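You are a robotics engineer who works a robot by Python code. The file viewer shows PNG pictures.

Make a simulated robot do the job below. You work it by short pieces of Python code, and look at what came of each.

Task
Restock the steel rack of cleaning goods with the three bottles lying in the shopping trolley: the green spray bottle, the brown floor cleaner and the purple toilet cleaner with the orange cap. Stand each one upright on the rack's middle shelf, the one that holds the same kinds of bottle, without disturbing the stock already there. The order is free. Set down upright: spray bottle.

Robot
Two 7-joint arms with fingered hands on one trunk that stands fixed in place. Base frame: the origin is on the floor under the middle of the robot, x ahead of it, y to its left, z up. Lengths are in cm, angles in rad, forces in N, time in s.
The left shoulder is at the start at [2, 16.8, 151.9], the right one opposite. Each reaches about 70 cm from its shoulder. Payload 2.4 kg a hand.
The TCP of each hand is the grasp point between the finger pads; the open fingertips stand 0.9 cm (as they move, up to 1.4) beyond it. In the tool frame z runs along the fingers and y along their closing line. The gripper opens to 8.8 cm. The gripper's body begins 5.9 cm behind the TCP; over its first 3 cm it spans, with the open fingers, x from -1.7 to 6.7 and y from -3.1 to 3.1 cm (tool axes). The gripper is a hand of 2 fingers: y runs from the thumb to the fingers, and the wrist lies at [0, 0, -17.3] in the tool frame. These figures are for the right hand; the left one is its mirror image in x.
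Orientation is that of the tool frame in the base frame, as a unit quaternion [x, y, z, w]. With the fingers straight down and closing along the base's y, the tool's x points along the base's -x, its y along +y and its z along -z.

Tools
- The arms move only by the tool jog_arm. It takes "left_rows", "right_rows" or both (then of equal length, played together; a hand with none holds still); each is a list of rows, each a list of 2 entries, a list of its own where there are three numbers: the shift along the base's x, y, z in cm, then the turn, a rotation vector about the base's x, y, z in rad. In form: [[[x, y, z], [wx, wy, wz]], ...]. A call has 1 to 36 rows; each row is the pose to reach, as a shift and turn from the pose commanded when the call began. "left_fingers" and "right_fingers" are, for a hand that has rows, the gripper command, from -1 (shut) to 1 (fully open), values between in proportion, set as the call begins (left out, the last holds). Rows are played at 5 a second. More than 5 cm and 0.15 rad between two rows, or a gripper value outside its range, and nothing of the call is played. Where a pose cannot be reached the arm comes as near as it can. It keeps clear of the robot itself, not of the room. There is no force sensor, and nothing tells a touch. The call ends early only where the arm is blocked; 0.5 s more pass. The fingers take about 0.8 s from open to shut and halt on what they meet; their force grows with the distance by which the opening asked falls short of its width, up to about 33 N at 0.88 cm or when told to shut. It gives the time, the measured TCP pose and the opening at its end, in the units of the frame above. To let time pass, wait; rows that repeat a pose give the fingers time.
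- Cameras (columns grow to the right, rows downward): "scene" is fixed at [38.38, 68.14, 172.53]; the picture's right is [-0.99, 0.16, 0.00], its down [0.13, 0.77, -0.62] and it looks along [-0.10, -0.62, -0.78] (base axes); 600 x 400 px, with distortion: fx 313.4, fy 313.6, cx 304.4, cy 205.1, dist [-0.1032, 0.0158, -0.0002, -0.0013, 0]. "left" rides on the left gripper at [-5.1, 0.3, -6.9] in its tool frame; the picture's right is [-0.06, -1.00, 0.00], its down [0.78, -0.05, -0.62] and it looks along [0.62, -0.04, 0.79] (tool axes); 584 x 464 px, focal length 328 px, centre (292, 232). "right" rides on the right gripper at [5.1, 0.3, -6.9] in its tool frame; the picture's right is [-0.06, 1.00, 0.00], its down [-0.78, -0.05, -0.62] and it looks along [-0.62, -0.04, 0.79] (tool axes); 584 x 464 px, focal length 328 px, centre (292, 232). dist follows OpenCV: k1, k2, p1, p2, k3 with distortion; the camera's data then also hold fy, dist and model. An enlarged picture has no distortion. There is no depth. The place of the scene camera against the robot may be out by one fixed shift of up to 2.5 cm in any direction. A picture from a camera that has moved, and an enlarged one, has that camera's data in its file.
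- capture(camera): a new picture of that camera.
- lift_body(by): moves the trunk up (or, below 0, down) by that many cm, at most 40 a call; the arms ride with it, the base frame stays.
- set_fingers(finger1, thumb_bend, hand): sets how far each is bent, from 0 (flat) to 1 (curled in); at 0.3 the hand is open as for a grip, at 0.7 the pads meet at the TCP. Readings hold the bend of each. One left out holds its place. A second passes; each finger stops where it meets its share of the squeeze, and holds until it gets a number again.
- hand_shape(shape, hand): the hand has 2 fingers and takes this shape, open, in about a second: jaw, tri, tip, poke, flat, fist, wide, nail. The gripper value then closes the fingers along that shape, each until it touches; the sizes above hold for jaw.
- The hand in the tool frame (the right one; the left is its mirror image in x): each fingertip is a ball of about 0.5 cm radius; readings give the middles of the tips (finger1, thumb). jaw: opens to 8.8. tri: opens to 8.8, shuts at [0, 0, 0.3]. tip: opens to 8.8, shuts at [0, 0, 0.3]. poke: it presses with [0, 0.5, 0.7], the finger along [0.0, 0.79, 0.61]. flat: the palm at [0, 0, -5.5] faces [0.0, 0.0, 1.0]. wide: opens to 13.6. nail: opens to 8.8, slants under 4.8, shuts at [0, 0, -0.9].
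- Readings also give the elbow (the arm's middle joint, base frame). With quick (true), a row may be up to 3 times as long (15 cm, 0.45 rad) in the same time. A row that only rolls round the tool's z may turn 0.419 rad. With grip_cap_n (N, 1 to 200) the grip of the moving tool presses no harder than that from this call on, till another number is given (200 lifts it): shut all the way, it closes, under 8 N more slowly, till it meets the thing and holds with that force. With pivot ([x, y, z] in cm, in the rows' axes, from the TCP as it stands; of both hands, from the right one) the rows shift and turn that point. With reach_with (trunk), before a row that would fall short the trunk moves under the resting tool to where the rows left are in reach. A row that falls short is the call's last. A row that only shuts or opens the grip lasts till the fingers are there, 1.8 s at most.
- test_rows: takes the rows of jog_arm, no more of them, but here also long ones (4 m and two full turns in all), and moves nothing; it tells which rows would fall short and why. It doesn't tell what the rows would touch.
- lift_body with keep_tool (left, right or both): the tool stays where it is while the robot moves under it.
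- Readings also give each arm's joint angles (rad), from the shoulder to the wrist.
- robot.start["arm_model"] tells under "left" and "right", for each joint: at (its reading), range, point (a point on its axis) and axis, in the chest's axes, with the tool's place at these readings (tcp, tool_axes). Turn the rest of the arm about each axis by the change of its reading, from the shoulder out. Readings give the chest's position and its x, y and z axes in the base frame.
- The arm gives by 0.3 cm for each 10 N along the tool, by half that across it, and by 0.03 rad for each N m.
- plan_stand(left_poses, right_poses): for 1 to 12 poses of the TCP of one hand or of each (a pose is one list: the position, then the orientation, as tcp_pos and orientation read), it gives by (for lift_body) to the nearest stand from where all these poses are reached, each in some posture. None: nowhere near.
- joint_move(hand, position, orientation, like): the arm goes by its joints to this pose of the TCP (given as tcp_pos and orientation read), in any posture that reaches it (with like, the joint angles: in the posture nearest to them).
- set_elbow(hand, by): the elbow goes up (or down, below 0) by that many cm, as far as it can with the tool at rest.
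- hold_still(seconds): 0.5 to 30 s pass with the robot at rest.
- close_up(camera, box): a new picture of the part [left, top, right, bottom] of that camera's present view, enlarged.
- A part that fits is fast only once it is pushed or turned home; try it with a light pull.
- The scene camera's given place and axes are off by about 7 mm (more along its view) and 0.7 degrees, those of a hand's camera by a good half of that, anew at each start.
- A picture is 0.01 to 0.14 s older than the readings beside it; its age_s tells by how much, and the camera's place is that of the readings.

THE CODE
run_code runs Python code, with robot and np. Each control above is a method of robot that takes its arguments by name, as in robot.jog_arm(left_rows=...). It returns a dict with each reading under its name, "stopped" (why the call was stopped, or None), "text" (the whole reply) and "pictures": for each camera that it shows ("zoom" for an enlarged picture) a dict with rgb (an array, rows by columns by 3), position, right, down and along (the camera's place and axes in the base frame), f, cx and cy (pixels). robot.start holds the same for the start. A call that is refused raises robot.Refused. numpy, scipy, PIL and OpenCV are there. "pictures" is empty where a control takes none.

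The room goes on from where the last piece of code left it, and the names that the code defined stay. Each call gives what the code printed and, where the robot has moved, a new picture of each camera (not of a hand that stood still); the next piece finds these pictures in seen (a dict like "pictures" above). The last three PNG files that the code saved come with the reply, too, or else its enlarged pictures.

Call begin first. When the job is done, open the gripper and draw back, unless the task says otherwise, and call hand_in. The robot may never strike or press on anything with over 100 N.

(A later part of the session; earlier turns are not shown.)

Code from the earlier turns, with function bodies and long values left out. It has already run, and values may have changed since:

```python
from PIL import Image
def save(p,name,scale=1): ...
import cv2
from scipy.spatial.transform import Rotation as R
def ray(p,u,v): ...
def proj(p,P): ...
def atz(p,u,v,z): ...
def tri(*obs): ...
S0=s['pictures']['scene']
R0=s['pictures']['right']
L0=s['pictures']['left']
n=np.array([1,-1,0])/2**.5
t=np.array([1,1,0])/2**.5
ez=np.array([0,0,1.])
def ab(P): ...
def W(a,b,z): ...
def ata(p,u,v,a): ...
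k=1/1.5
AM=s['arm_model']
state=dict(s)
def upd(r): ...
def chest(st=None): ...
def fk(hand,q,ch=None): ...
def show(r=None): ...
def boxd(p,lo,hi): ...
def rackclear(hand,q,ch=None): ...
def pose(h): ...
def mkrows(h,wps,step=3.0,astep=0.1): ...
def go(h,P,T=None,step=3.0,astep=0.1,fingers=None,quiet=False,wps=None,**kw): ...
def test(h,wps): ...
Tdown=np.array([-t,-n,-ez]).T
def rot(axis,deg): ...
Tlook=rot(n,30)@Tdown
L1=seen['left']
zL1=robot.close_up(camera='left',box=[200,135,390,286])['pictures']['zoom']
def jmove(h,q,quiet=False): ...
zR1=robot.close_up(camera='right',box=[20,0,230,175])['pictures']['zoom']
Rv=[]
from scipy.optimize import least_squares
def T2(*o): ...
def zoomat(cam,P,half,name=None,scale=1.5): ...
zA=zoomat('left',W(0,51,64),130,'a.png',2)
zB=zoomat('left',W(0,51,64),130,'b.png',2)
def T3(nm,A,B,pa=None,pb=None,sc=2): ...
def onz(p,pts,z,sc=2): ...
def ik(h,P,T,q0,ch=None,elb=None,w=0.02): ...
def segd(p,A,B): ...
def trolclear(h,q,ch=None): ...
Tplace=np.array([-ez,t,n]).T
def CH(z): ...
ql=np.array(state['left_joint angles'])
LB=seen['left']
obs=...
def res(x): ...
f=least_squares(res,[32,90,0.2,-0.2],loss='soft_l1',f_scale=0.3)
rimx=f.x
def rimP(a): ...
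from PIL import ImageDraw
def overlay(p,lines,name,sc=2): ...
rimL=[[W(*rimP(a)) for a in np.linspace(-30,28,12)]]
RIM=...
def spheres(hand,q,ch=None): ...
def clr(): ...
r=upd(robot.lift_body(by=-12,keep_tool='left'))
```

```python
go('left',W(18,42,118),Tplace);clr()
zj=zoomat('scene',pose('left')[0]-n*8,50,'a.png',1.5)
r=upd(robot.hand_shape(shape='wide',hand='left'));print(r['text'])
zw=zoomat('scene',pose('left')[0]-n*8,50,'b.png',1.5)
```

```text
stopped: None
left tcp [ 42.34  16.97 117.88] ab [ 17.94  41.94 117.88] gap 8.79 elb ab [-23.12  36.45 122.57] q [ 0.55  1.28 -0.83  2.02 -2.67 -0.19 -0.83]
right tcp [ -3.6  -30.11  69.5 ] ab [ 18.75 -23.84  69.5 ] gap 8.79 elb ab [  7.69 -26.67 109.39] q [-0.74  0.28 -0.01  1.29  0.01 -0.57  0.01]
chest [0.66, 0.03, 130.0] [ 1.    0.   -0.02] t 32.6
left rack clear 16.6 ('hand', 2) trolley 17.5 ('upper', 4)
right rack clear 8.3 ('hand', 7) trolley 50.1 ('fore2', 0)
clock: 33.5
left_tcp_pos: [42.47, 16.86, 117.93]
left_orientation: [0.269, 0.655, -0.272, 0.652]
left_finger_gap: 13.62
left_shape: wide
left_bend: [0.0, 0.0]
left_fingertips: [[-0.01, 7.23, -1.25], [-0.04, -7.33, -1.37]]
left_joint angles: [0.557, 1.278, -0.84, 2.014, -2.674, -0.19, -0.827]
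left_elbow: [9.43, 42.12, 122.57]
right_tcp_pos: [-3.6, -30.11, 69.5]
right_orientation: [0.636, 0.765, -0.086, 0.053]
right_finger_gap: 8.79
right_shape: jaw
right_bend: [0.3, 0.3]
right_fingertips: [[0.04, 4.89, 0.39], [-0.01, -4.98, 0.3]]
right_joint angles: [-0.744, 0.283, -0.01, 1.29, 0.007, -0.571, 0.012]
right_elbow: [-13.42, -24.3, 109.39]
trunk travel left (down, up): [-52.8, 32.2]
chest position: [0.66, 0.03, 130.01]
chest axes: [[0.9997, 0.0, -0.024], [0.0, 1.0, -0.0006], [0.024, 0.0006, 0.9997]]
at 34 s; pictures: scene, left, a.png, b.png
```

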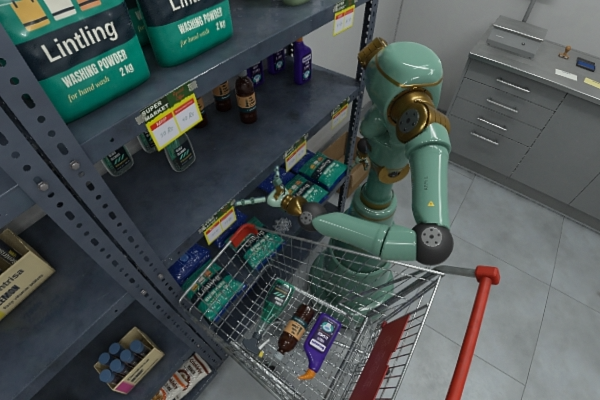

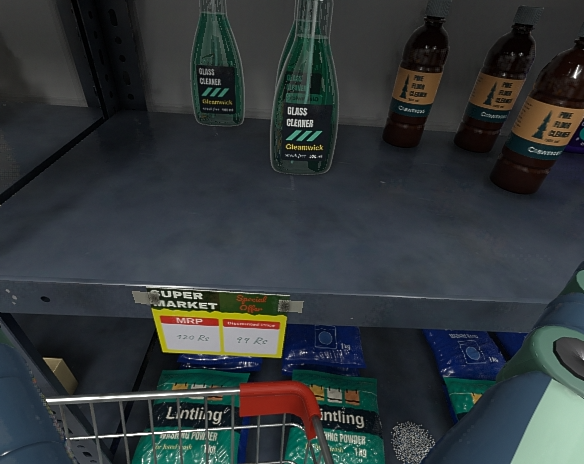

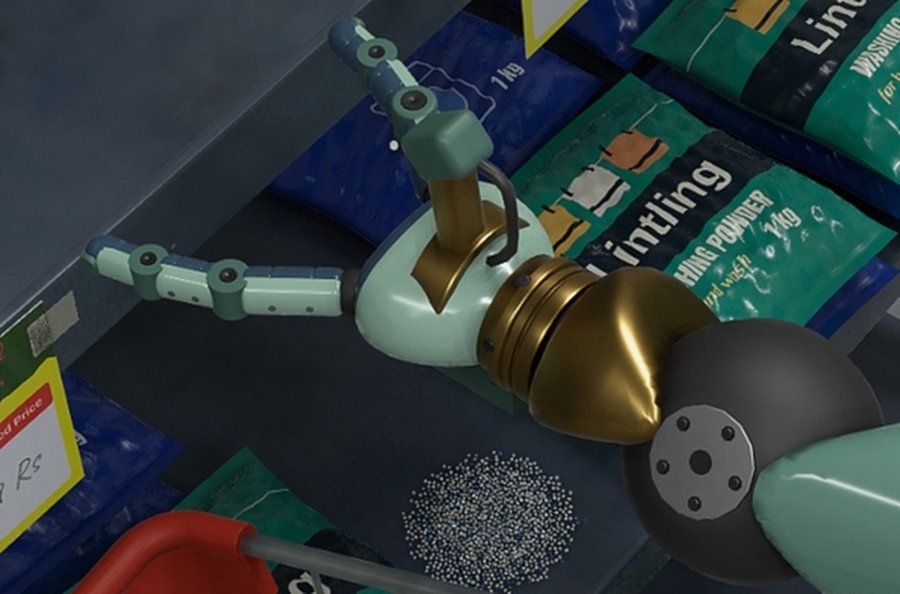

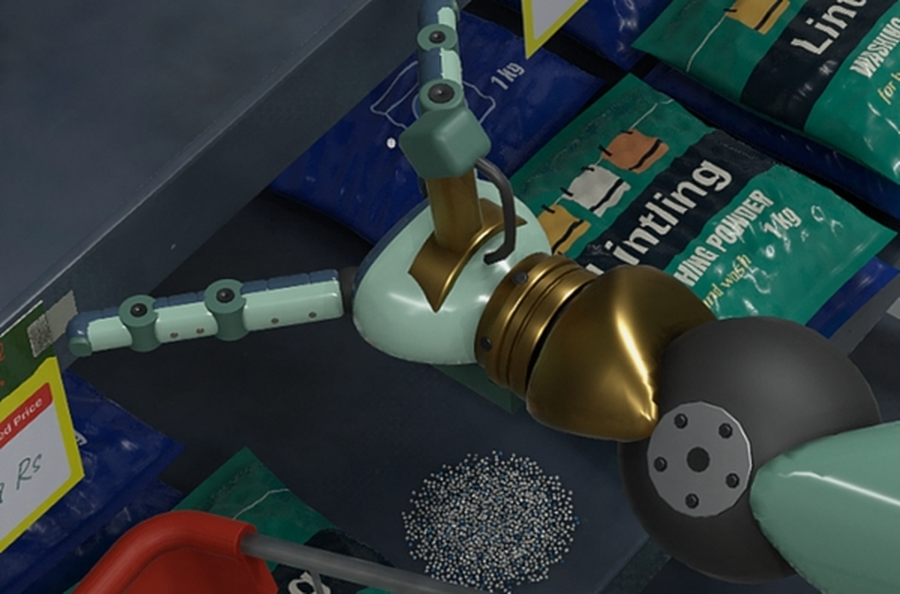

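```python
SH1=seen['left']
def grip(h,val,nrows=1,**kw):
    r=upd(robot.jog_arm(**{h+'_rows':[[[0,0,0],[0,0,0]]]*nrows,h+'_fingers':val},**kw));return r
ims=[]
for val in (0.5,0.28,0.0):
    r=grip('left',val);print(val,r['left_finger_gap'],r['left_bend'],r['left_fingertips'])
    z=zoomat('scene',pose('left')[0]-n*5,45)
    # rectify to tool y-z plane
    P,Q=pose('left');N=400;ys=np.linspace(-9,9,N);zs=np.linspace(3,-11,int(N*14/18))
    g=np.array([[proj(z,P+Q.apply([0,y,zz])) for y in ys[[0,-1]]] for zz in zs[[0,-1]]]).reshape(4,2)
    H=cv2.getPerspectiveTransform(np.float32(g),np.float32([[0,0],[N,0],[0,len(zs)],[N,len(zs)]]))
    im=cv2.warpPerspective(z['rgb'].astype(np.uint8),H,(N,len(zs)))
    for f in r['left_fingertips']:
        cv2.circle(im,(int((f[1]+9)/18*N),int((3-f[2])/18*N)),11,(255,255,0),1)
    ims.append(im)
Image.fromarray(np.hstack(ims)).save('a.png')
go('left',W(18,22,118),Tplace,fingers=1);clr()
```

```text
0.5 10.42 [0.21, 0.19] [[-0.01, 5.62, -0.2], [0.0, -5.6, -0.07]]
0.28 8.35 [0.32, 0.33] [[-0.06, 4.78, 0.39], [0.0, -4.81, 0.28]]
0.0 6.41 [0.41, 0.42] [[-0.03, 3.67, 0.38], [0.05, -3.95, 0.26]]
stopped: None
left tcp [ 32.45   6.87 117.76] ab [ 18.09  27.8  117.76] gap 13.58 elb ab [-23.3   27.49 110.4 ] q [-0.1   0.81 -0.28  2.51 -2.5   0.38 -1.45]
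right tcp [ -3.62 -30.13  69.49] ab [ 18.75 -23.86  69.49] gap 8.79 elb ab [  7.69 -26.67 109.39] q [-0.74  0.28 -0.01  1.29  0.01 -0.57  0.01]
chest [0.7, 0.01, 129.87] [ 1.    0.   -0.02] t 39.1
left rack clear 18.7 ('hand', 2) trolley 9.2 ('upper', 5)
right rack clear 8.2 ('hand', 7) trolley 50.1 ('fore2', 0)
at 39 s; pictures: scene, left, a.png
```

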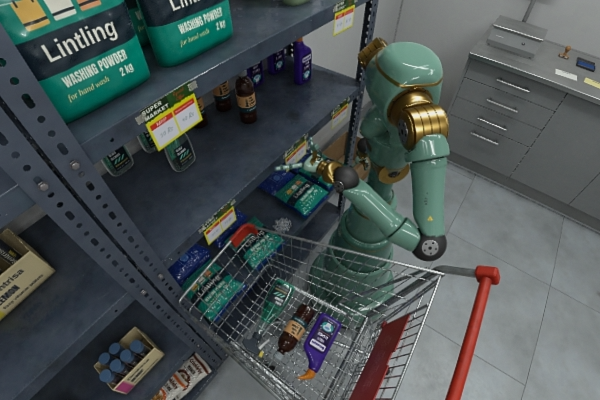

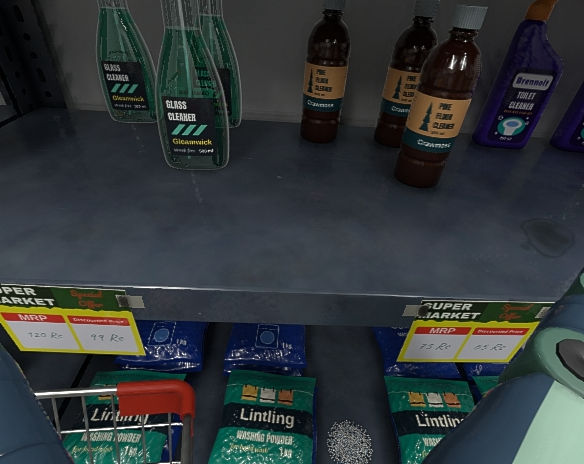

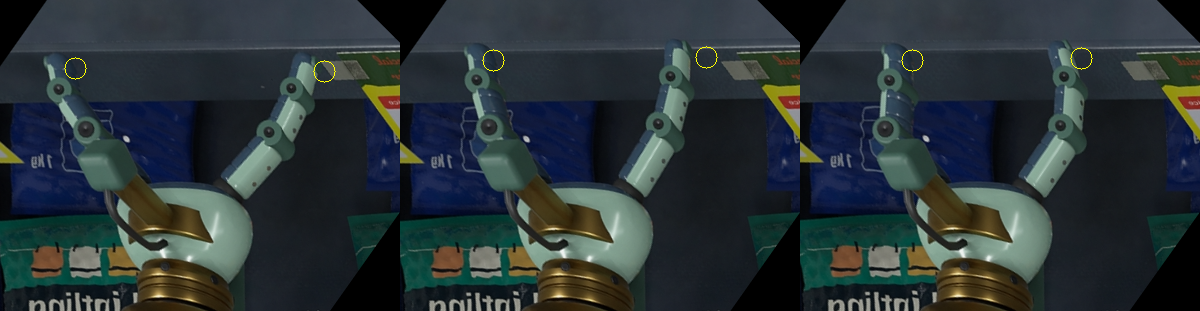

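```python
SH2=seen['left']
for nm,A,B in [('label corner BR',(281,358),(145,355)),('label tape',(287,314),(134,316)),('spray1 G',(290,112),(168,104)),('spray1 base',(304,174),(196,169)),('spray2 base',(219,125),(135,122)),('br1 base',(401,147),(318,142)),('br2 base',(473,152),(393,146)),('br3 base',(515,192),(416,186)),('Gleamwick',(304,148),(192,141))]:
    T3(nm,A,B,SH1,SH2,1)
for p,pts in((SH1,[(10,277),(350,292),(540,301)]),(SH2,[(140,286),(300,293),(410,297)])):
    print([ab(atz(p,u,v,100.3)) for u,v in pts])
print([ab(atz(SH2,u,v,100.3)) for u,v in [(196,169),(416,186),(318,142),(497,147),(575,152),(548,235)]])
go('left',W(18,42,120),Tplace);clr()
```

```text
label corner BR [30.37 41.39 90.76] [0.05 0.05]
label tape [30.77 41.13 97.24] [0.25 0.25]
spray1 G [ 51.56  41.75 109.93] [0.13 0.13]
spray1 base [ 51.19  39.32 101.75] [0.05 0.05]
spray2 base [ 69.3   54.07 100.87] [0.06 0.06]
br1 base [ 65.98  21.57 100.35] [0.07 0.07]
br2 base [67.09  7.81 99.87] [0.1 0.1]
br3 base [ 52.14   8.41 100.34] [0.01 0.01]
Gleamwick [ 52.01  39.6  105.23] [0.14 0.14]
[array([ 31.45,  65.9 , 100.3 ]), array([ 31.54,  35.47, 100.3 ]), array([ 31.51,  17.28, 100.3 ])]
[array([ 31.42,  40.16, 100.3 ]), array([ 31.21,  25.78, 100.3 ]), array([ 31.16,  15.58, 100.3 ])]
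[array([ 54.04,  40.11, 100.3 ]), array([ 52.18,   8.39, 100.3 ]), array([ 66.3 ,  21.53, 100.3 ]), array([ 68.5 , -12.13, 100.3 ]), array([ 68.14, -27.02, 100.3 ]), array([ 41.68,  -4.53, 100.3 ])]
stopped: None
left tcp [ 42.51  17.1  120.02] ab [ 17.97  42.15 120.02] gap 13.58 elb ab [-23.41  36.98 125.52] q [ 0.88  1.35 -1.15  2.05 -2.35 -0.19 -1.06]
right tcp [ -3.6  -30.11  69.5 ] ab [ 18.75 -23.84  69.5 ] gap 8.79 elb ab [  7.69 -26.67 109.39] q [-0.74  0.28 -0.01  1.29  0.01 -0.57  0.01]
chest [0.74, 0.05, 129.86] [ 1.    0.   -0.02] t 40.7
left rack clear 15.1 ('hand', 2) trolley 19.7 ('upper', 4)
right rack clear 8.2 ('hand', 7) trolley 50.0 ('fore2', 0)
at 41 s; pictures: scene, left
```

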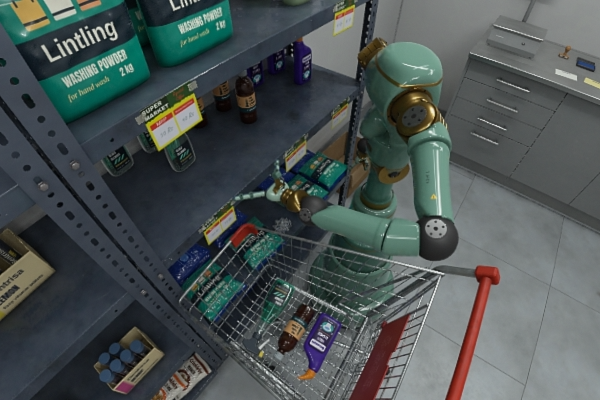

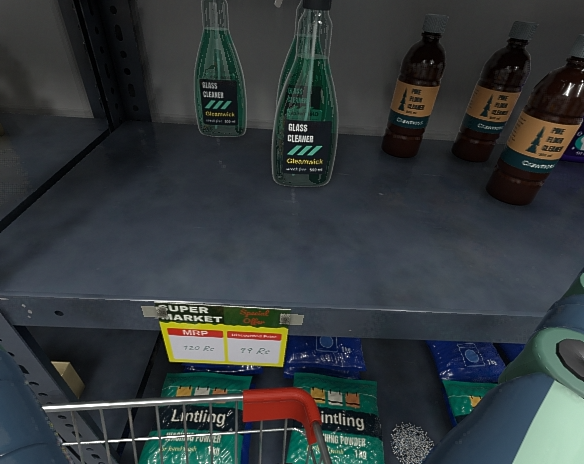

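```python
def Tgr(deg): return rot(ez,deg)@Tdown
# spray axis: base centre (12.1,38.8) to collar (8.25,60.8)
sp_base=np.array([12.1,38.8]);sp_dir=np.array([8.25,60.8])-sp_base;sp_dir/=np.linalg.norm(sp_dir);sp_ang=np.degrees(np.arctan2(-sp_dir[0],sp_dir[1]));print(sp_ang)
Tsp=Tgr(sp_ang);print(ab(-Tsp[:,0]))
G=sp_base+sp_dir*8.3;print(G)
go('left',W(*G,103),Tsp,fingers=0.65);clr()
r=upd(robot.lift_body(by=-10));show(r);clr()
```

```text
9.926245506651703
[-0.17  0.99 -0.  ]
[10.67 46.98]
stopped: None
left tcp [ 40.63  25.39 103.22] ab [ 10.78  46.68 103.22] gap 11.06 elb ab [-12.16  37.08 116.43] q [ 0.75  0.79 -0.65  1.61 -2.13  1.8  -0.13]
right tcp [ -3.59 -30.14  69.5 ] ab [ 18.77 -23.85  69.5 ] gap 8.79 elb ab [  7.7  -26.88 109.37] q [-0.74  0.28 -0.01  1.29  0.01 -0.57  0.01]
chest [0.71, 0.08, 129.9] [ 1.    0.   -0.02] t 45.6
left rack clear 14.7 ('hand', 1) trolley 18.6 ('hand', 0)
right rack clear 8.3 ('hand', 7) trolley 50.1 ('fore2', 0)
stopped: None
left tcp [40.66 25.55 93.19] ab [10.68 46.82 93.19] gap 11.06 elb ab [-13.22  38.59 108.77] q [ 0.9   0.91 -0.88  1.65 -1.99  1.68 -0.04]
right tcp [ -3.58 -30.23  59.66] ab [ 18.84 -23.91  59.66] gap 8.79 elb ab [  7.98 -26.41  99.4 ] q [-0.73  0.28 -0.01  1.29 -0.   -0.55  0.02]
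chest [1.51, 0.03, 120.02] [ 1.    0.   -0.05] t 47.4
left rack clear 14.1 ('hand', 1) trolley 13.4 ('hand', 0)
right rack clear 8.3 ('hand', 7) trolley 47.4 ('upper', 0)
at 47 s; pictures: scene, right, left
```

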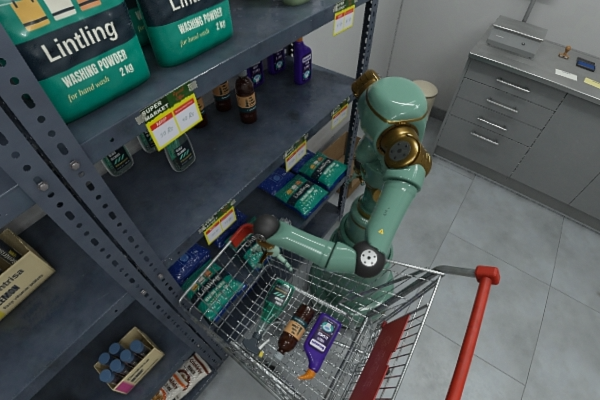

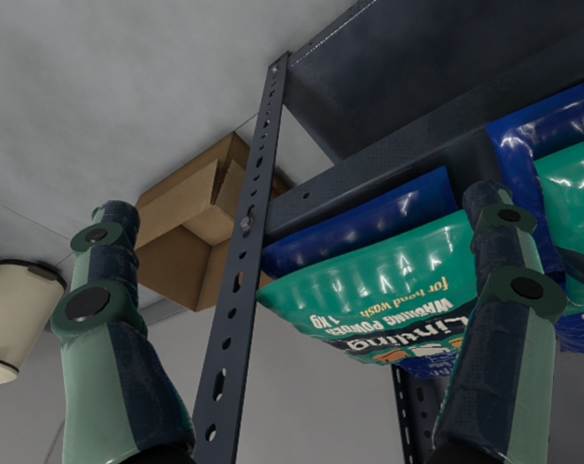

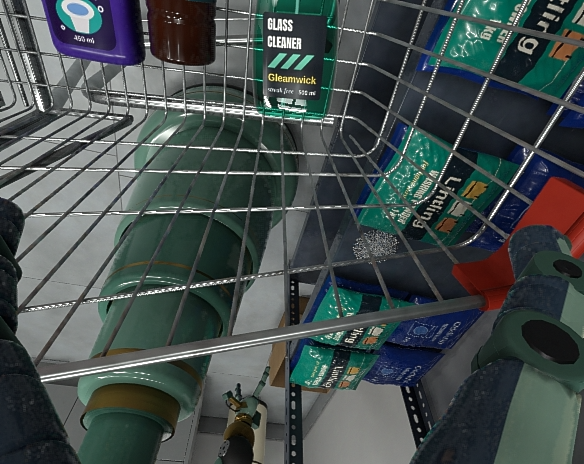

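```python
r=upd(robot.set_elbow(hand='left',by=10));show(r);clr()
r=upd(robot.lift_body(by=-6));show(r);clr()
r=upd(robot.lift_body(by=-5,keep_tool='left'));show(r);clr()
ch=chest();ql=np.array(state['left_joint angles'])
for z in (80,70,60.3):
    q,e=ik('left',W(*G,z),Tsp,ql,ch,elb=W(-15,40,140));tcp,Tq,pts,_=fk('left',q,ch)
    print(z,round(e,2),q,'elb',ab(pts[3]),trolclear('left',q,ch))
```

```text
stopped: None
left tcp [40.68 25.54 93.14] ab [10.71 46.82 93.14] gap 11.06 elb ab [-12.36  41.32 118.51] q [ 1.58  0.99 -1.85  1.65 -1.62  1.25  0.06]
right tcp [ -3.51 -30.22  59.58] ab [ 18.89 -23.85  59.58] gap 8.79 elb ab [  7.86 -26.52  99.74] q [-0.73  0.28 -0.01  1.28  0.   -0.55  0.02]
chest [1.53, 0.04, 120.03] [ 1.    0.   -0.05] t 49.0
left rack clear 14.0 ('hand', 1) trolley 13.4 ('hand', 0)
right rack clear 8.2 ('hand', 7) trolley 47.3 ('upper', 0)
stopped: None
left tcp [40.72 25.66 87.17] ab [10.65 46.94 87.17] gap 11.06 elb ab [-13.61  40.91 108.1 ] q [ 1.24  1.02 -1.36  1.68 -1.8   1.46  0.04]
right tcp [ -3.6  -30.11  53.57] ab [ 18.75 -23.84  53.57] gap 8.79 elb ab [  8.27 -26.23  93.84] q [-0.72  0.28  0.    1.29 -0.   -0.54  0.01]
chest [2.09, 0.06, 113.98] [ 1.    0.   -0.08] t 50.3
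left rack clear 14.8 ('hand', 1) trolley 10.9 ('hand', 0)
right rack clear 8.2 ('hand', 7) trolley 43.9 ('upper', 0)
stopped: None
left tcp [40.69 25.68 87.19] ab [10.61 46.93 87.19] gap 11.06 elb ab [-13.92  41.44 104.1 ] q [ 1.34  1.06 -1.28  1.77 -1.73  1.59  0.07]
right tcp [ -3.53 -29.97  48.63] ab [ 18.7  -23.69  48.63] gap 8.79 elb ab [  8.56 -25.81  88.87] q [-0.7   0.27  0.    1.28 -0.01 -0.52  0.01]
chest [2.8, 0.09, 108.94] [ 0.99 -0.   -0.11] t 51.7
left rack clear 14.8 ('hand', 1) trolley 8.6 ('upper', 0)
right rack clear 8.8 ('hand', 7) trolley 41.3 ('upper', 0)
80 0.01 [ 2.02  0.8  -2.56  1.66 -1.33  0.84  0.03] elb [ -7.79  41.64 113.49] (np.float64(9.41653528971596), 'hand', 0)
70 0.01 [ 1.7   0.66 -2.56  1.41 -1.31  0.63 -0.01] elb [ -3.79  41.56 107.14] (np.float64(9.709275555438296), 'fore2', 0)
60.3 0.03 [ 1.35  0.47 -2.56  0.95 -0.98  0.51 -0.32] elb [-0.15 38.63 98.71] (np.float64(5.836887968258907), 'upper', 0)
at 52 s; pictures: scene, right, left
```

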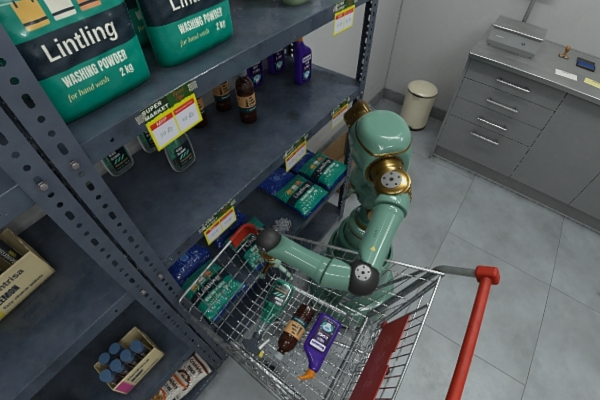

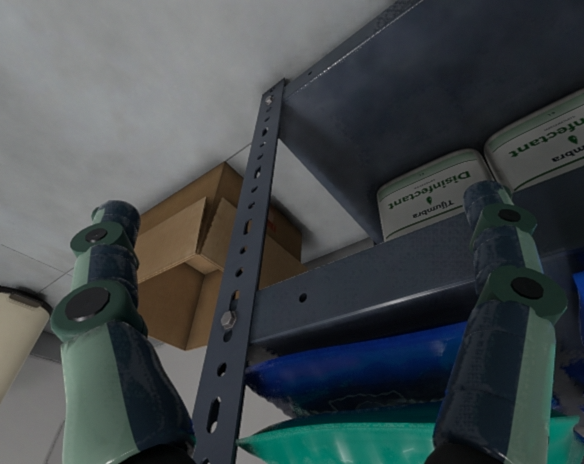

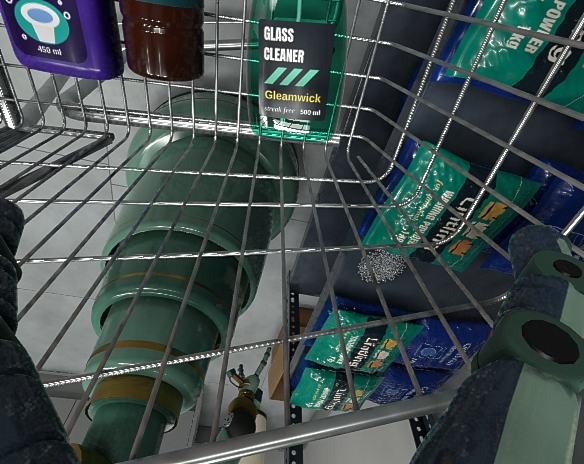

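```python
def ikq3(h,P,T,q3,q0=None,ch=None):
    ch=ch or chest();q0=np.array(state[h+'_joint angles'] if q0 is None else q0,float)
    rng=np.array(AM[h]['range']);q0=np.clip(q0,rng[:,0]+.02,rng[:,1]-.02)
    def f(q):
        tcp,Tq,pts,_=fk(h,q,ch);return [*(tcp-P),*(20*R.from_matrix(Tq@T.T).as_rotvec()),2*(q[2]-q3)]
    o=least_squares(f,q0,bounds=(rng[:,0]+.01,rng[:,1]-.01));return o.x,np.linalg.norm(o.fun[:6])
for q3 in(-1.2,-1.5,-1.8,-2.1,-2.4):
    q,e=ikq3('left',W(*G,60.3),Tsp,q3);print(q3,round(e,2),q,ab(fk('left',q)[2][3]),trolclear('left',q))
def jgo(h,P,T,q3,quiet=False,minclr=2.0):
    q,e=ikq3(h,P,T,q3);c=trolclear(h,q)[0]
    assert e<0.5 and c>minclr,(e,c)
    r=upd(robot.joint_move(hand=h,position=np.array(P).tolist(),orientation=R.from_matrix(T).as_quat().tolist(),like=q.tolist()))
    qq=np.array(state[h+'_joint angles'])
    if not quiet or r.get('stopped'): print(r.get('stopped'),'tcp',ab(state[h+'_tcp_pos']),'gap',state[h+'_finger_gap'],'q',qq,'elb',ab(state[h+'_elbow']),'clr',round(trolclear(h,qq)[0],1),'chest z',state['chest position'][2])
    return r
jgo('left',W(*G,82),Tsp,-1.9)
jgo('left',W(*G,73),Tsp,-2.2)
```

```text
-1.2 0.0 [ 0.8   0.62 -1.2   0.95 -2.06  1.04 -0.28] [-6.99 35.71 91.45] (np.float64(-0.7934242492247767), 'upper', 0)
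-1.5 0.0 [ 0.93  0.64 -1.5   0.95 -1.87  0.93 -0.22] [-6.27 37.01 93.24] (np.float64(0.996580451362334), 'upper', 0)
-1.8 0.0 [ 1.07  0.63 -1.8   0.95 -1.67  0.81 -0.19] [-5.09 37.98 94.97] (np.float64(2.6174032803722067), 'upper', 0)
-2.1 0.0 [ 1.19  0.59 -2.1   0.95 -1.45  0.69 -0.2 ] [-3.46 38.59 96.6 ] (np.float64(4.0507510550969545), 'upper', 0)
-2.4 0.0 [ 1.3   0.52 -2.4   0.95 -1.16  0.57 -0.25] [-1.38 38.74 98.05] (np.float64(5.287466863990449), 'upper', 0)
None tcp [10.81 47.03 81.89] gap 11.06 q [ 1.59  1.03 -1.8   1.71 -1.66  1.28  0.08] elb [-12.73  41.68 106.89] clr 9.3 chest z 109.06
None tcp [10.75 46.88 73.02] gap 11.06 q [ 1.57  0.88 -2.12  1.53 -1.62  0.93  0.07] elb [ -9.25  41.96 105.4 ] clr 9.6 chest z 108.99
at 54 s; pictures: scene, left
```

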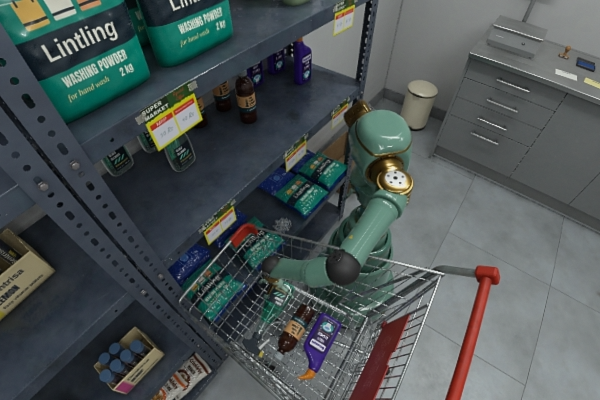

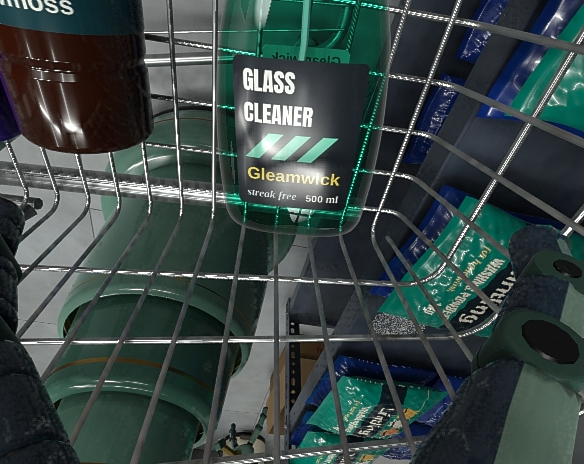

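```python
p=seen['left'];LS1=p
def intool(P,h='left'):
    p0,Q=pose(h);return Q.inv().apply(np.array(P)-p0)
for u,v in [(221,10),(216,100),(219,180),(226,215),(389,20),(389,90),(378,170),(365,215),(295,235)]:
    P=atz(p,u,v,62);print((u,v),ab(P),intool(P))
for nm,A,B in [('G',(834,587),(249,81)),('GleamG',(858,721),(253,175)),('500',(957,745),(315,199)),('R',(923,622),(308,115))]:
    P,e=tri((zB,A[0]/2,A[1]/2),(p,*B));print(nm,ab(P),e,intool(P))
print(intool(atz(p,152,130,61.8)),intool(atz(p,146,20,61.8)))
save(p,'a.png',2)
```

```text
(221, 10) [ 6.73 49.8  62.  ] [-3.59  3.47 11.01]
(216, 100) [ 6.89 45.8  62.  ] [ 0.38  4.   11.02]
(219, 180) [ 7.52 41.05 62.  ] [ 5.17  4.18 11.03]
(226, 215) [ 8.23 38.5  62.  ] [ 7.8   3.91 11.04]
(389, 20) [14.27 51.23 62.  ] [-3.71 -4.2  11.01]
(389, 90) [15.53 48.39 62.  ] [-0.7  -4.96 11.02]
(378, 170) [16.78 43.97 62.  ] [ 3.86 -5.44 11.04]
(365, 215) [17.24 40.66 62.  ] [ 7.2  -5.34 11.04]
(295, 235) [13.11 37.91 62.  ] [ 9.21 -0.8  11.05]
G [ 8.25 46.89 60.95] [0.12 0.12] [-0.46  2.47 12.06]
GleamG [ 9.36 42.8  63.66] [0.14 0.14] [3.76 2.07 9.37]
500 [12.82 42.47 64.51] [0.28 0.28] [ 4.68 -1.29  8.52]
R [11.48 46.33 62.97] [0.25 0.25] [ 0.64 -0.61 10.05]
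[ 2.32  7.76 11.22] [-2.96  7.   11.21]
at 54 s; pictures: a.png
```

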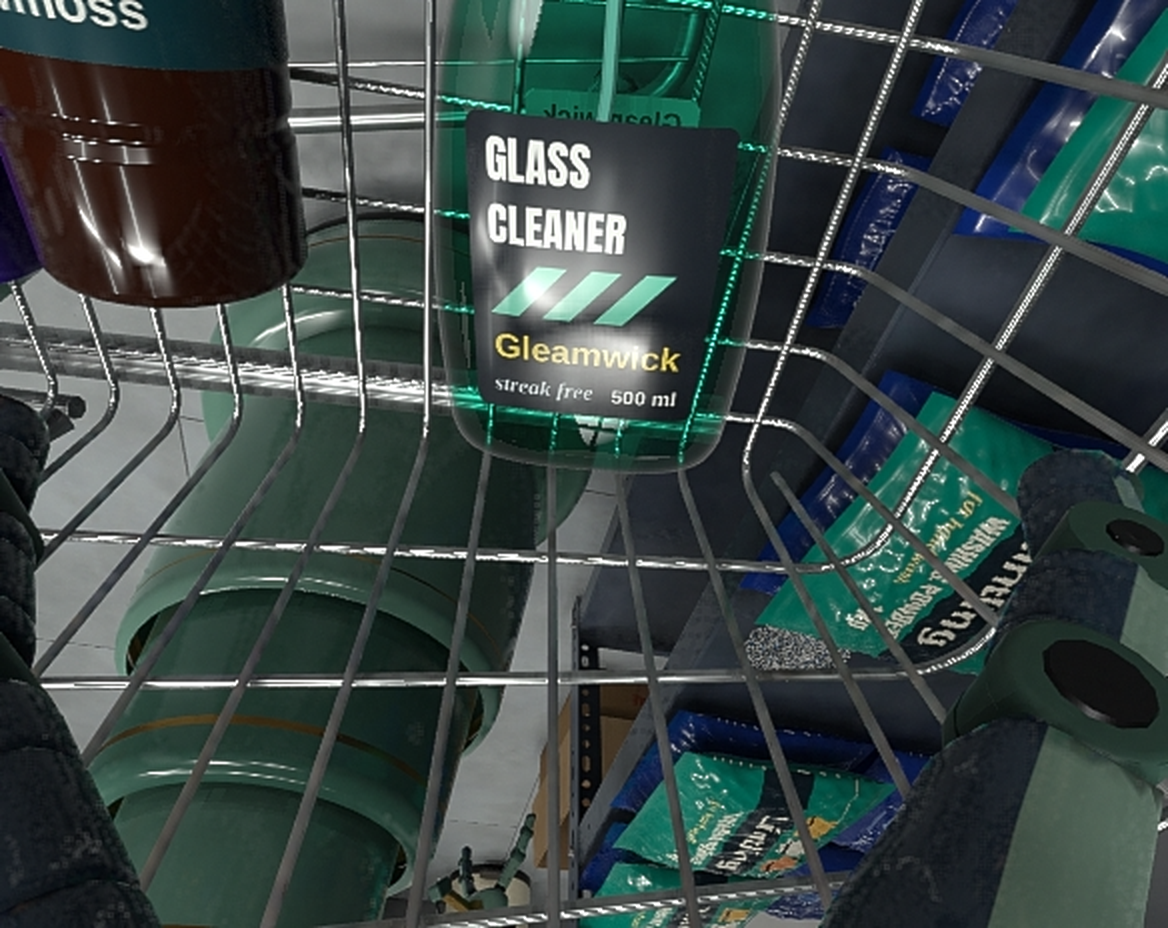

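```python
cal=[];ims=[]
for val in (-1,-0.4,0.2):
    r=grip('left',val);p=robot.capture(camera='left')['pictures']['left'];P,Q=pose('left')
    cal.append((p,P,Q,np.array(r['left_fingertips'])))
    im=np.ascontiguousarray(p['rgb'].astype(np.uint8))
    im=cv2.resize(im,None,fx=2,fy=2,interpolation=cv2.INTER_CUBIC)
    for f in r['left_fingertips']:
        X=P+Q.apply(f);uv=proj(p,X);d=(X-p['position'])@p['along']
        cv2.circle(im,(int(uv[0]*2),int(uv[1]*2)),int(2*0.5/d*328),(255,255,0),1);print(val,f,uv*2,d)
    ims.append(im[300:600])
Image.fromarray(np.vstack(ims)).save('a.png')
r=grip('left',0.65);show(r)
```

```text
-1 [0.01, 0.26, 0.44] [577.46 417.69] 8.996462175274416
-1 [0.02, -0.54, 0.42] [635.48 422.16] 9.018887275463786
-0.4 [0.03, 2.54, 0.48] [410.6 408.5] 8.949109258852205
-0.4 [-0.01, -2.57, 0.3] [783.63 433.05] 8.987198494249846
0.2 [0.03, 4.63, 0.37] [252.06 404.71] 8.794027338629007
0.2 [-0.06, -4.63, 0.25] [934.04 439.98] 8.985072734759548
stopped: None
left tcp [40.82 25.56 72.83] ab [10.79 46.94 72.83] gap 11.26 elb ab [ -9.25  41.96 105.4 ] q [ 1.57  0.88 -2.12  1.52 -1.62  0.93  0.07]
right tcp [ -3.54 -29.97  48.59] ab [ 18.69 -23.7   48.59] gap 8.79 elb ab [  8.29 -25.65  89.06] q [-0.7   0.27  0.    1.27 -0.01 -0.52  0.01]
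chest [2.75, 0.12, 108.99] [ 0.99  0.   -0.1 ] t 62.6
at 63 s; pictures: scene, a.png
```

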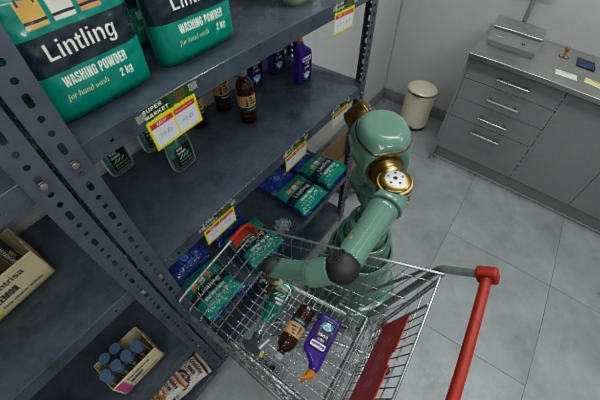

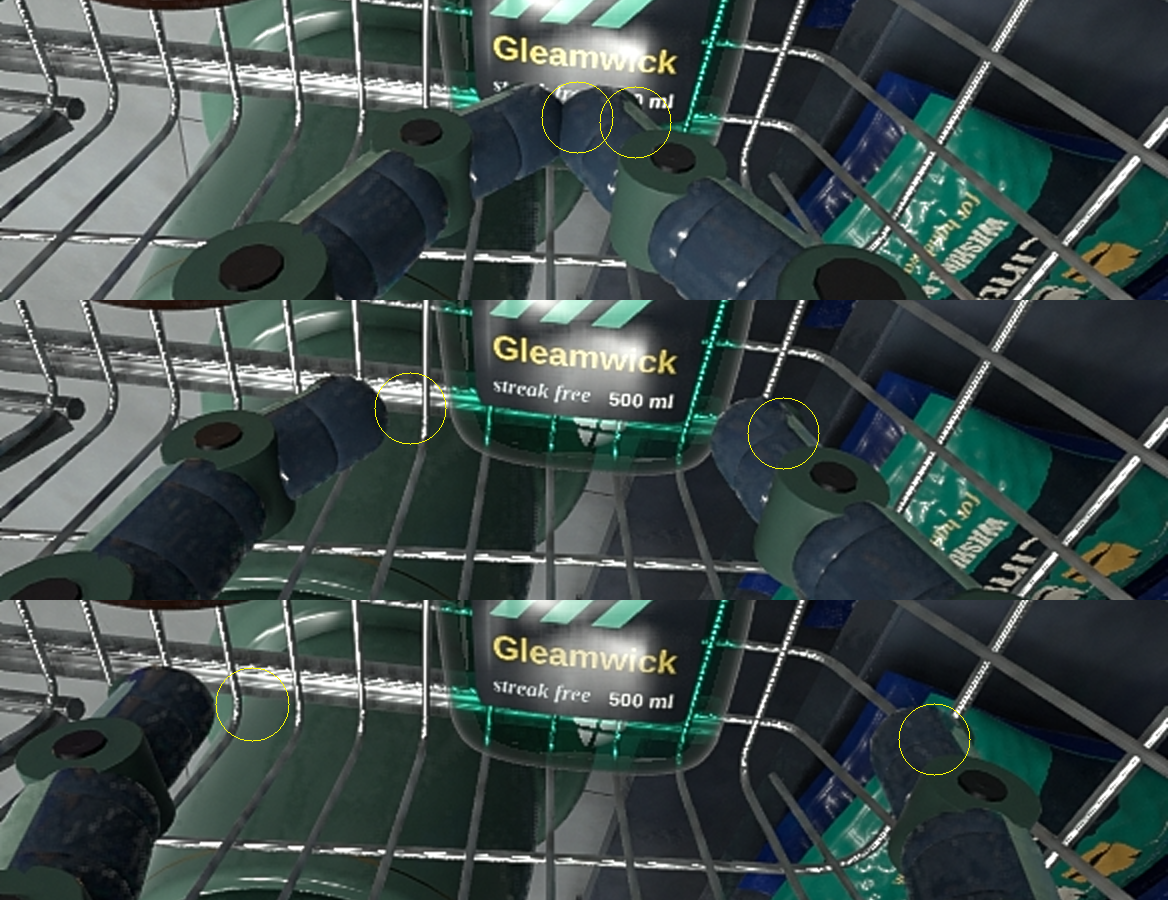

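```python
def cL(p):
    q=dict(p);q['position']=np.array(p['position'])+0.6*np.array(p['right'])+0.72*np.array(p['along'])-0.15*np.array(p['down']);return q
def cR(p):
    q=dict(p);q['position']=np.array(p['position'])-0.25*np.array(p['right']);return q
A_,B_,L1_,R1_,S1_=cL(zA),cL(zB),cL(zL1),cR(zR1),cL(LS1)
for nm,ob in [('yellow',[(A_,700/2,68/2),(B_,710/2,57/2),(L1_,518*k,102*k),(R1_,659*k,507*k),(cR(Rv[0]),263*k,190*k),(cR(Rv[1]),418*k,69*k)]),
              ('trigger',[(A_,713/2,233/2),(B_,731/2,226/2),(L1_,533*k,215*k),(R1_,568*k,489*k),(cR(Rv[0]),226*k,193*k),(cR(Rv[1]),386*k,84*k)]),
              ('G',[(A_,821/2,587/2),(B_,834/2,587/2),(L1_,604*k,463*k),(R1_,322*k,473*k),(S1_,247,81)]),
              ('GleamG',[(A_,836/2,718/2),(B_,858/2,721/2),(L1_,619*k,554*k),(R1_,215*k,457*k),(S1_,253,174)]),
              ('orange',[(A_,135,48.5),(B_,145,44),(L1_,224*k,121*k),(R1_,698*k,256*k),(cR(Rv[0]),241*k,80*k)])]:
    P,e=tri(*ob);print(nm,ab(P),e,'| left only',ab(tri(*ob[:2])[0]))
for u,v in [(221,10),(216,100),(219,180),(226,215),(389,20),(389,90),(378,170),(365,215),(295,235)]:
    P=atz(S1_,u,v,61.4);print((u,v),ab(P),intool(P))
for nm,A,B in [('br1 base',(401,147),(318,142)),('br3 base',(515,192),(416,186)),('Gleamwick',(304,148),(192,141))]:
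    T3(nm,A,B,cL(SH1),cL(SH2),1)
```

```text
yellow [ 3.67 64.31 61.3 ] [0.23 0.4  0.09 0.49 0.3  0.27] | left only [ 3.94 64.55 61.1 ]
trigger [ 4.67 58.99 61.62] [0.09 0.27 0.06 0.39 0.39 0.35] | left only [ 4.83 59.14 61.33]
G [ 8.9  47.25 62.8 ] [0.31 0.18 0.13 0.37 0.19] | left only [ 8.85 47.5  63.66]
GleamG [ 9.91 42.78 63.14] [0.18 0.15 0.13 0.25 0.24] | left only [ 9.84 43.02 63.68]
orange [-10.79  62.87  58.74] [0.47 0.36 0.07 0.32 0.57] | left only [-10.39  63.04  59.43]
(221, 10) [ 7.4  49.63 61.4 ] [-3.28  2.9  11.41]
(216, 100) [ 7.56 45.64 61.4 ] [ 0.68  3.44 11.42]
(219, 180) [ 8.18 40.9  61.4 ] [ 5.45  3.64 11.44]
(226, 215) [ 8.9  38.37 61.4 ] [ 8.08  3.37 11.45]
(389, 20) [14.92 51.05 61.4 ] [-3.38 -4.75 11.43]
(389, 90) [16.18 48.22 61.4 ] [-0.38 -5.5  11.44]
(378, 170) [17.42 43.82 61.4 ] [ 4.18 -5.96 11.46]
(365, 215) [17.88 40.52 61.4 ] [ 7.51 -5.85 11.47]
(295, 235) [13.76 37.78 61.4 ] [ 9.49 -1.32 11.47]
br1 base [ 66.67  20.94 100.06] [0.07 0.07]
br3 base [ 52.82   7.77 100.04] [0.01 0.01]
Gleamwick [ 52.68  38.98 104.94] [0.14 0.14]
at 63 s; pictures: none, as the robot has not moved
```

```python
P0,Q0=pose('left')
Gw=P0+Q0.apply([0.6,-1.03,0]);G=ab(Gw)[:2];print(G)
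Tsp=Tgr(10.5)
jgo('left',W(*G,66),Tsp,-2.35)
p=cL(robot.capture(camera='left')['pictures']['left'])
overlay(p,[[W(*G,z) for z in (61.2,64)],[W(*G,61.2)+Tsp@np.array([0,y,0]) for y in(-4.5,4.5)],[W(*G,64)+Tsp@np.array([x,0,0]) for x in(-3,8)]],'a.png')
```

```text
[11.91 46.52]
None tcp [11.79 46.5  65.97] gap 11.27 q [ 1.48  0.66 -2.32  1.28 -1.45  0.7   0.02] elb [ -3.9   41.09 102.16] clr 8.2 chest z 108.6
at 64 s; pictures: scene, left, a.png
```

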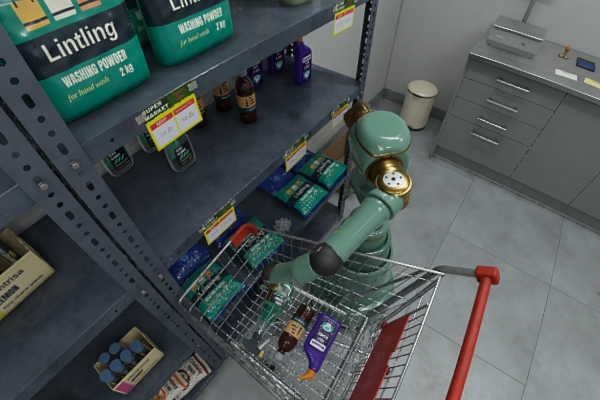

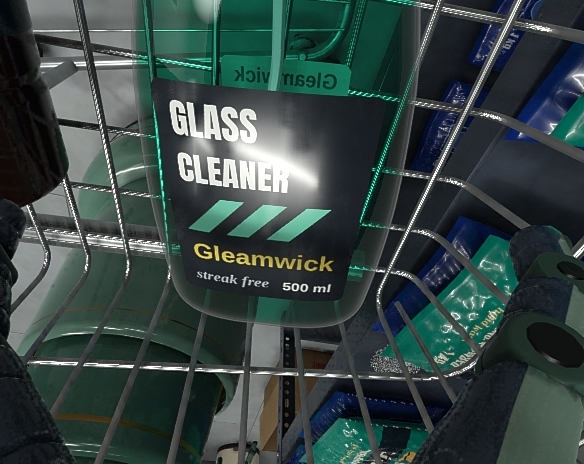

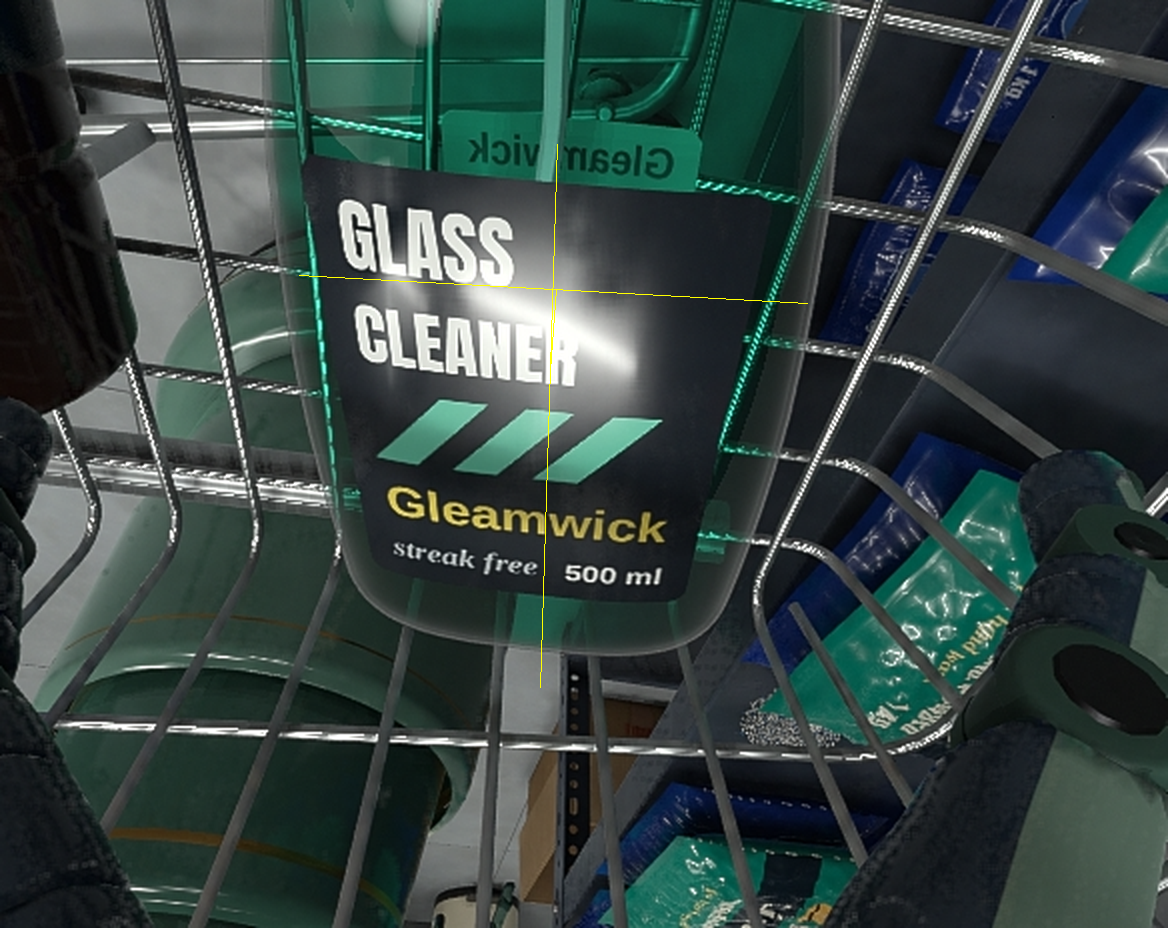

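```python
G=G+np.array([-0.1,0.2])
jgo('left',W(*G,60.7),Tsp,-2.45)
pre=robot.capture(camera='left')['pictures']['left'];save(pre,'a.png',1.5)
r=grip('left',-1);show(r);clr();print(r['left_fingertips'],r['left_bend'])
```

```text
None tcp [11.75 46.64 60.68] gap 11.27 q [ 1.28  0.56 -2.24  1.   -1.36  0.65 -0.15] elb [-2.29 39.27 97.65] clr 4.8 chest z 108.6
stopped: None
left tcp [41.28 24.74 60.62] ab [11.7  46.68 60.62] gap 8.85 elb ab [-2.29 39.27 97.65] q [ 1.28  0.56 -2.24  1.   -1.36  0.66 -0.15]
right tcp [ -3.54 -29.98  48.58] ab [ 18.7  -23.7   48.58] gap 8.79 elb ab [  8.18 -25.6   88.42] q [-0.71  0.27  0.01  1.29 -0.01 -0.53  0.01]
chest [2.75, 0.02, 108.61] [ 0.99  0.   -0.11] t 66.5
left rack clear 13.2 ('hand', 7) trolley 4.9 ('upper', 0)
right rack clear 8.8 ('hand', 7) trolley 41.3 ('upper', 0)
[[-0.01, 4.97, 0.35], [0.05, -5.08, 0.15]] [0.29, 0.31]
at 67 s; pictures: scene, left, a.png
```

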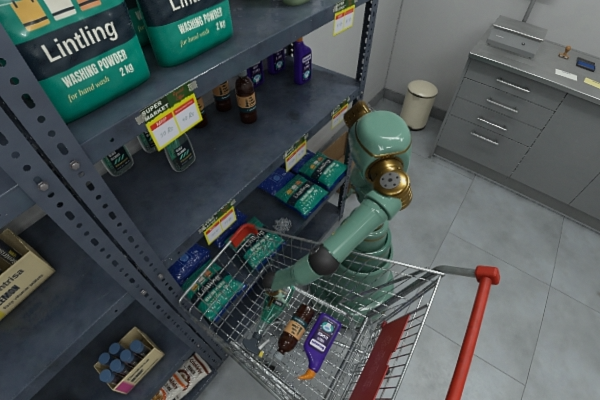

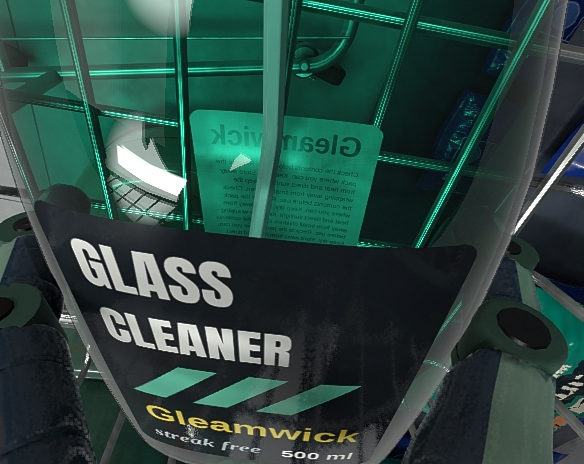

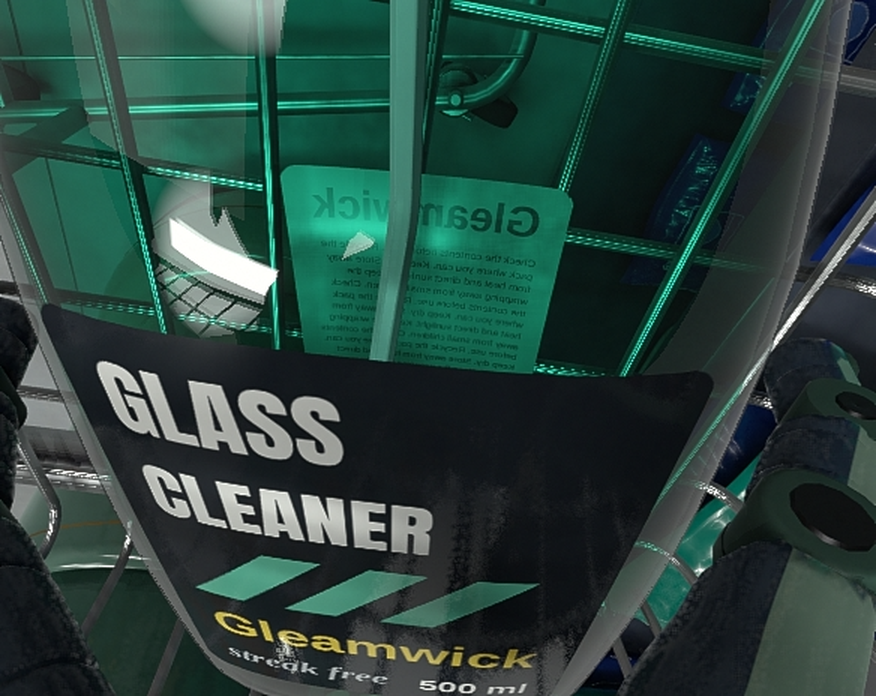

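```python
H0=seen['left']
go('left',pose('left')[0]+[0,0,2.5],None,step=0.8);clr()
upd(robot.hold_still(seconds=1.0))
print(state['left_finger_gap'],state['left_fingertips'])
z=zoomat('scene',W(10,50,66),50,'a.png',1.5)
```

```text
stopped: None
left tcp [41.45 24.7  63.09] ab [11.84 46.78 63.09] gap 8.13 elb ab [-3.63 40.35 99.49] q [ 1.35  0.63 -2.22  1.13 -1.46  0.7  -0.06]
right tcp [ -3.53 -29.97  48.6 ] ab [ 18.7  -23.69  48.6 ] gap 8.79 elb ab [  8.29 -25.87  88.77] q [-0.71  0.27  0.01  1.29 -0.01 -0.52  0.01]
chest [2.8, 0.15, 108.68] [ 0.99  0.   -0.11] t 68.6
left rack clear 13.1 ('hand', 7) trolley 6.3 ('upper', 0)
right rack clear 8.9 ('hand', 7) trolley 41.2 ('upper', 0)
8.05 [[0.06, 4.45, 0.34], [-0.04, -4.33, 0.44]]
at 70 s; pictures: scene, left, a.png
```

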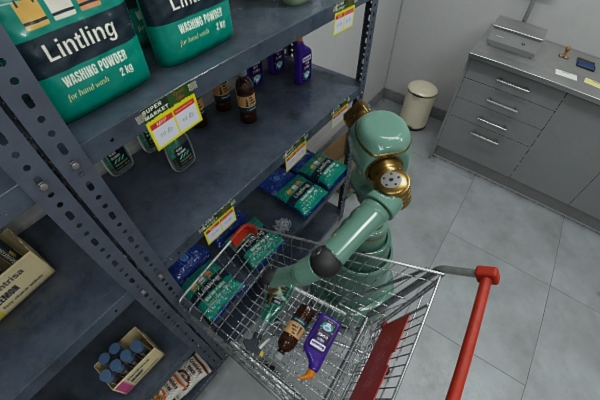

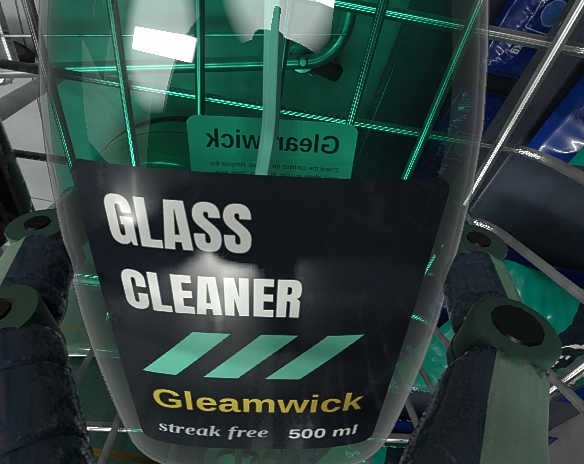

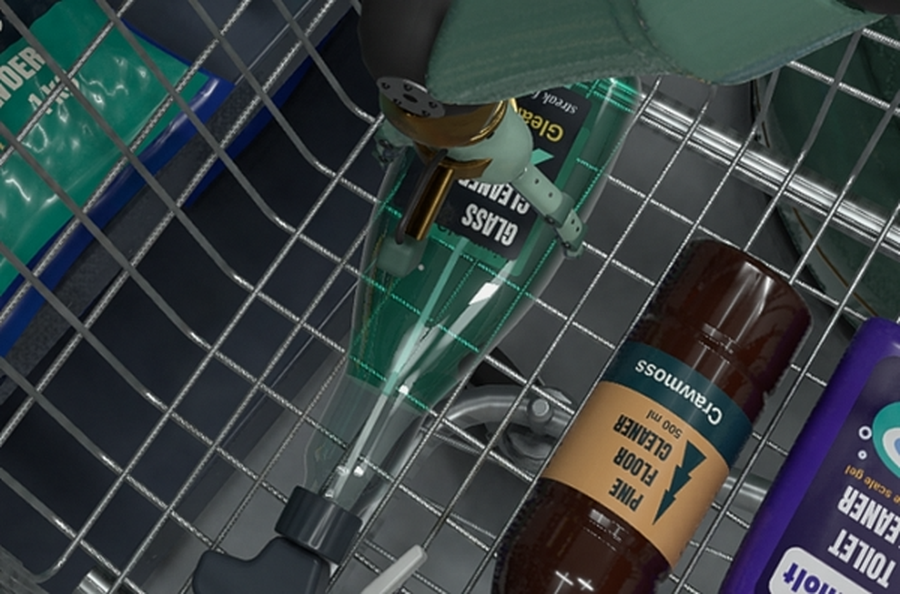

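```python
H1=cL(robot.capture(camera='left')['pictures']['left']);H0c=cL(H0)
feats=[((305,153),(35,200),(74,158)),((802,195),(475,246),(448,183)),((378,457),(134,391),(143,372)),((662,420),(361,387),(364,337)),((402,502),(157,414),(163,398)),((652,528),(348,438),(355,402)),((660,165),(351,146),(337,143)),((480,150),(219,136),(212,138))]
Xs=[]
for a,b,c in feats:
    P,e=tri((p,a[0]/2,a[1]/2),(H0c,*b));Xs.append(P);print(ab(P),e)
Xs=np.array(Xs);C=W(*G,61.2)
def f(x):
    Y=R.from_rotvec(x[3:]).apply(Xs-C)+C+x[:3]
    return np.concatenate([proj(H1,y)-np.array(ft[2]) for y,ft in zip(Y,feats)])
o=least_squares(f,np.zeros(6));print('shift ab',ab(o.x[:3]),'rot deg (n,t,z)',np.degrees(ab(o.x[3:])),o.fun)
save(H1,'a.png',2)
```

```text
[ 8.34 48.52 63.45] [0.02 0.02]
[14.4  49.4  63.53] [0.19 0.19]
[ 9.49 44.12 63.76] [0.04 0.04]
[13.67 46.17 64.13] [0.02 0.02]
[ 9.97 43.28 63.82] [0.03 0.03]
[14.18 44.06 64.2 ] [0.02 0.02]
[13.46 48.37 58.6 ] [0.01 0.01]
[10.   47.86 58.79] [0.04 0.04]
shift ab [ 0.04 -0.21  1.57] rot deg (n,t,z) [-8.49  3.25  0.16] [-1.6   1.38  6.05 -1.52  1.   -2.41 -2.52 -1.35  1.54 -0.59 -2.72  1.12 -6.31  2.51  2.55  2.14]
at 70 s; pictures: a.png
```

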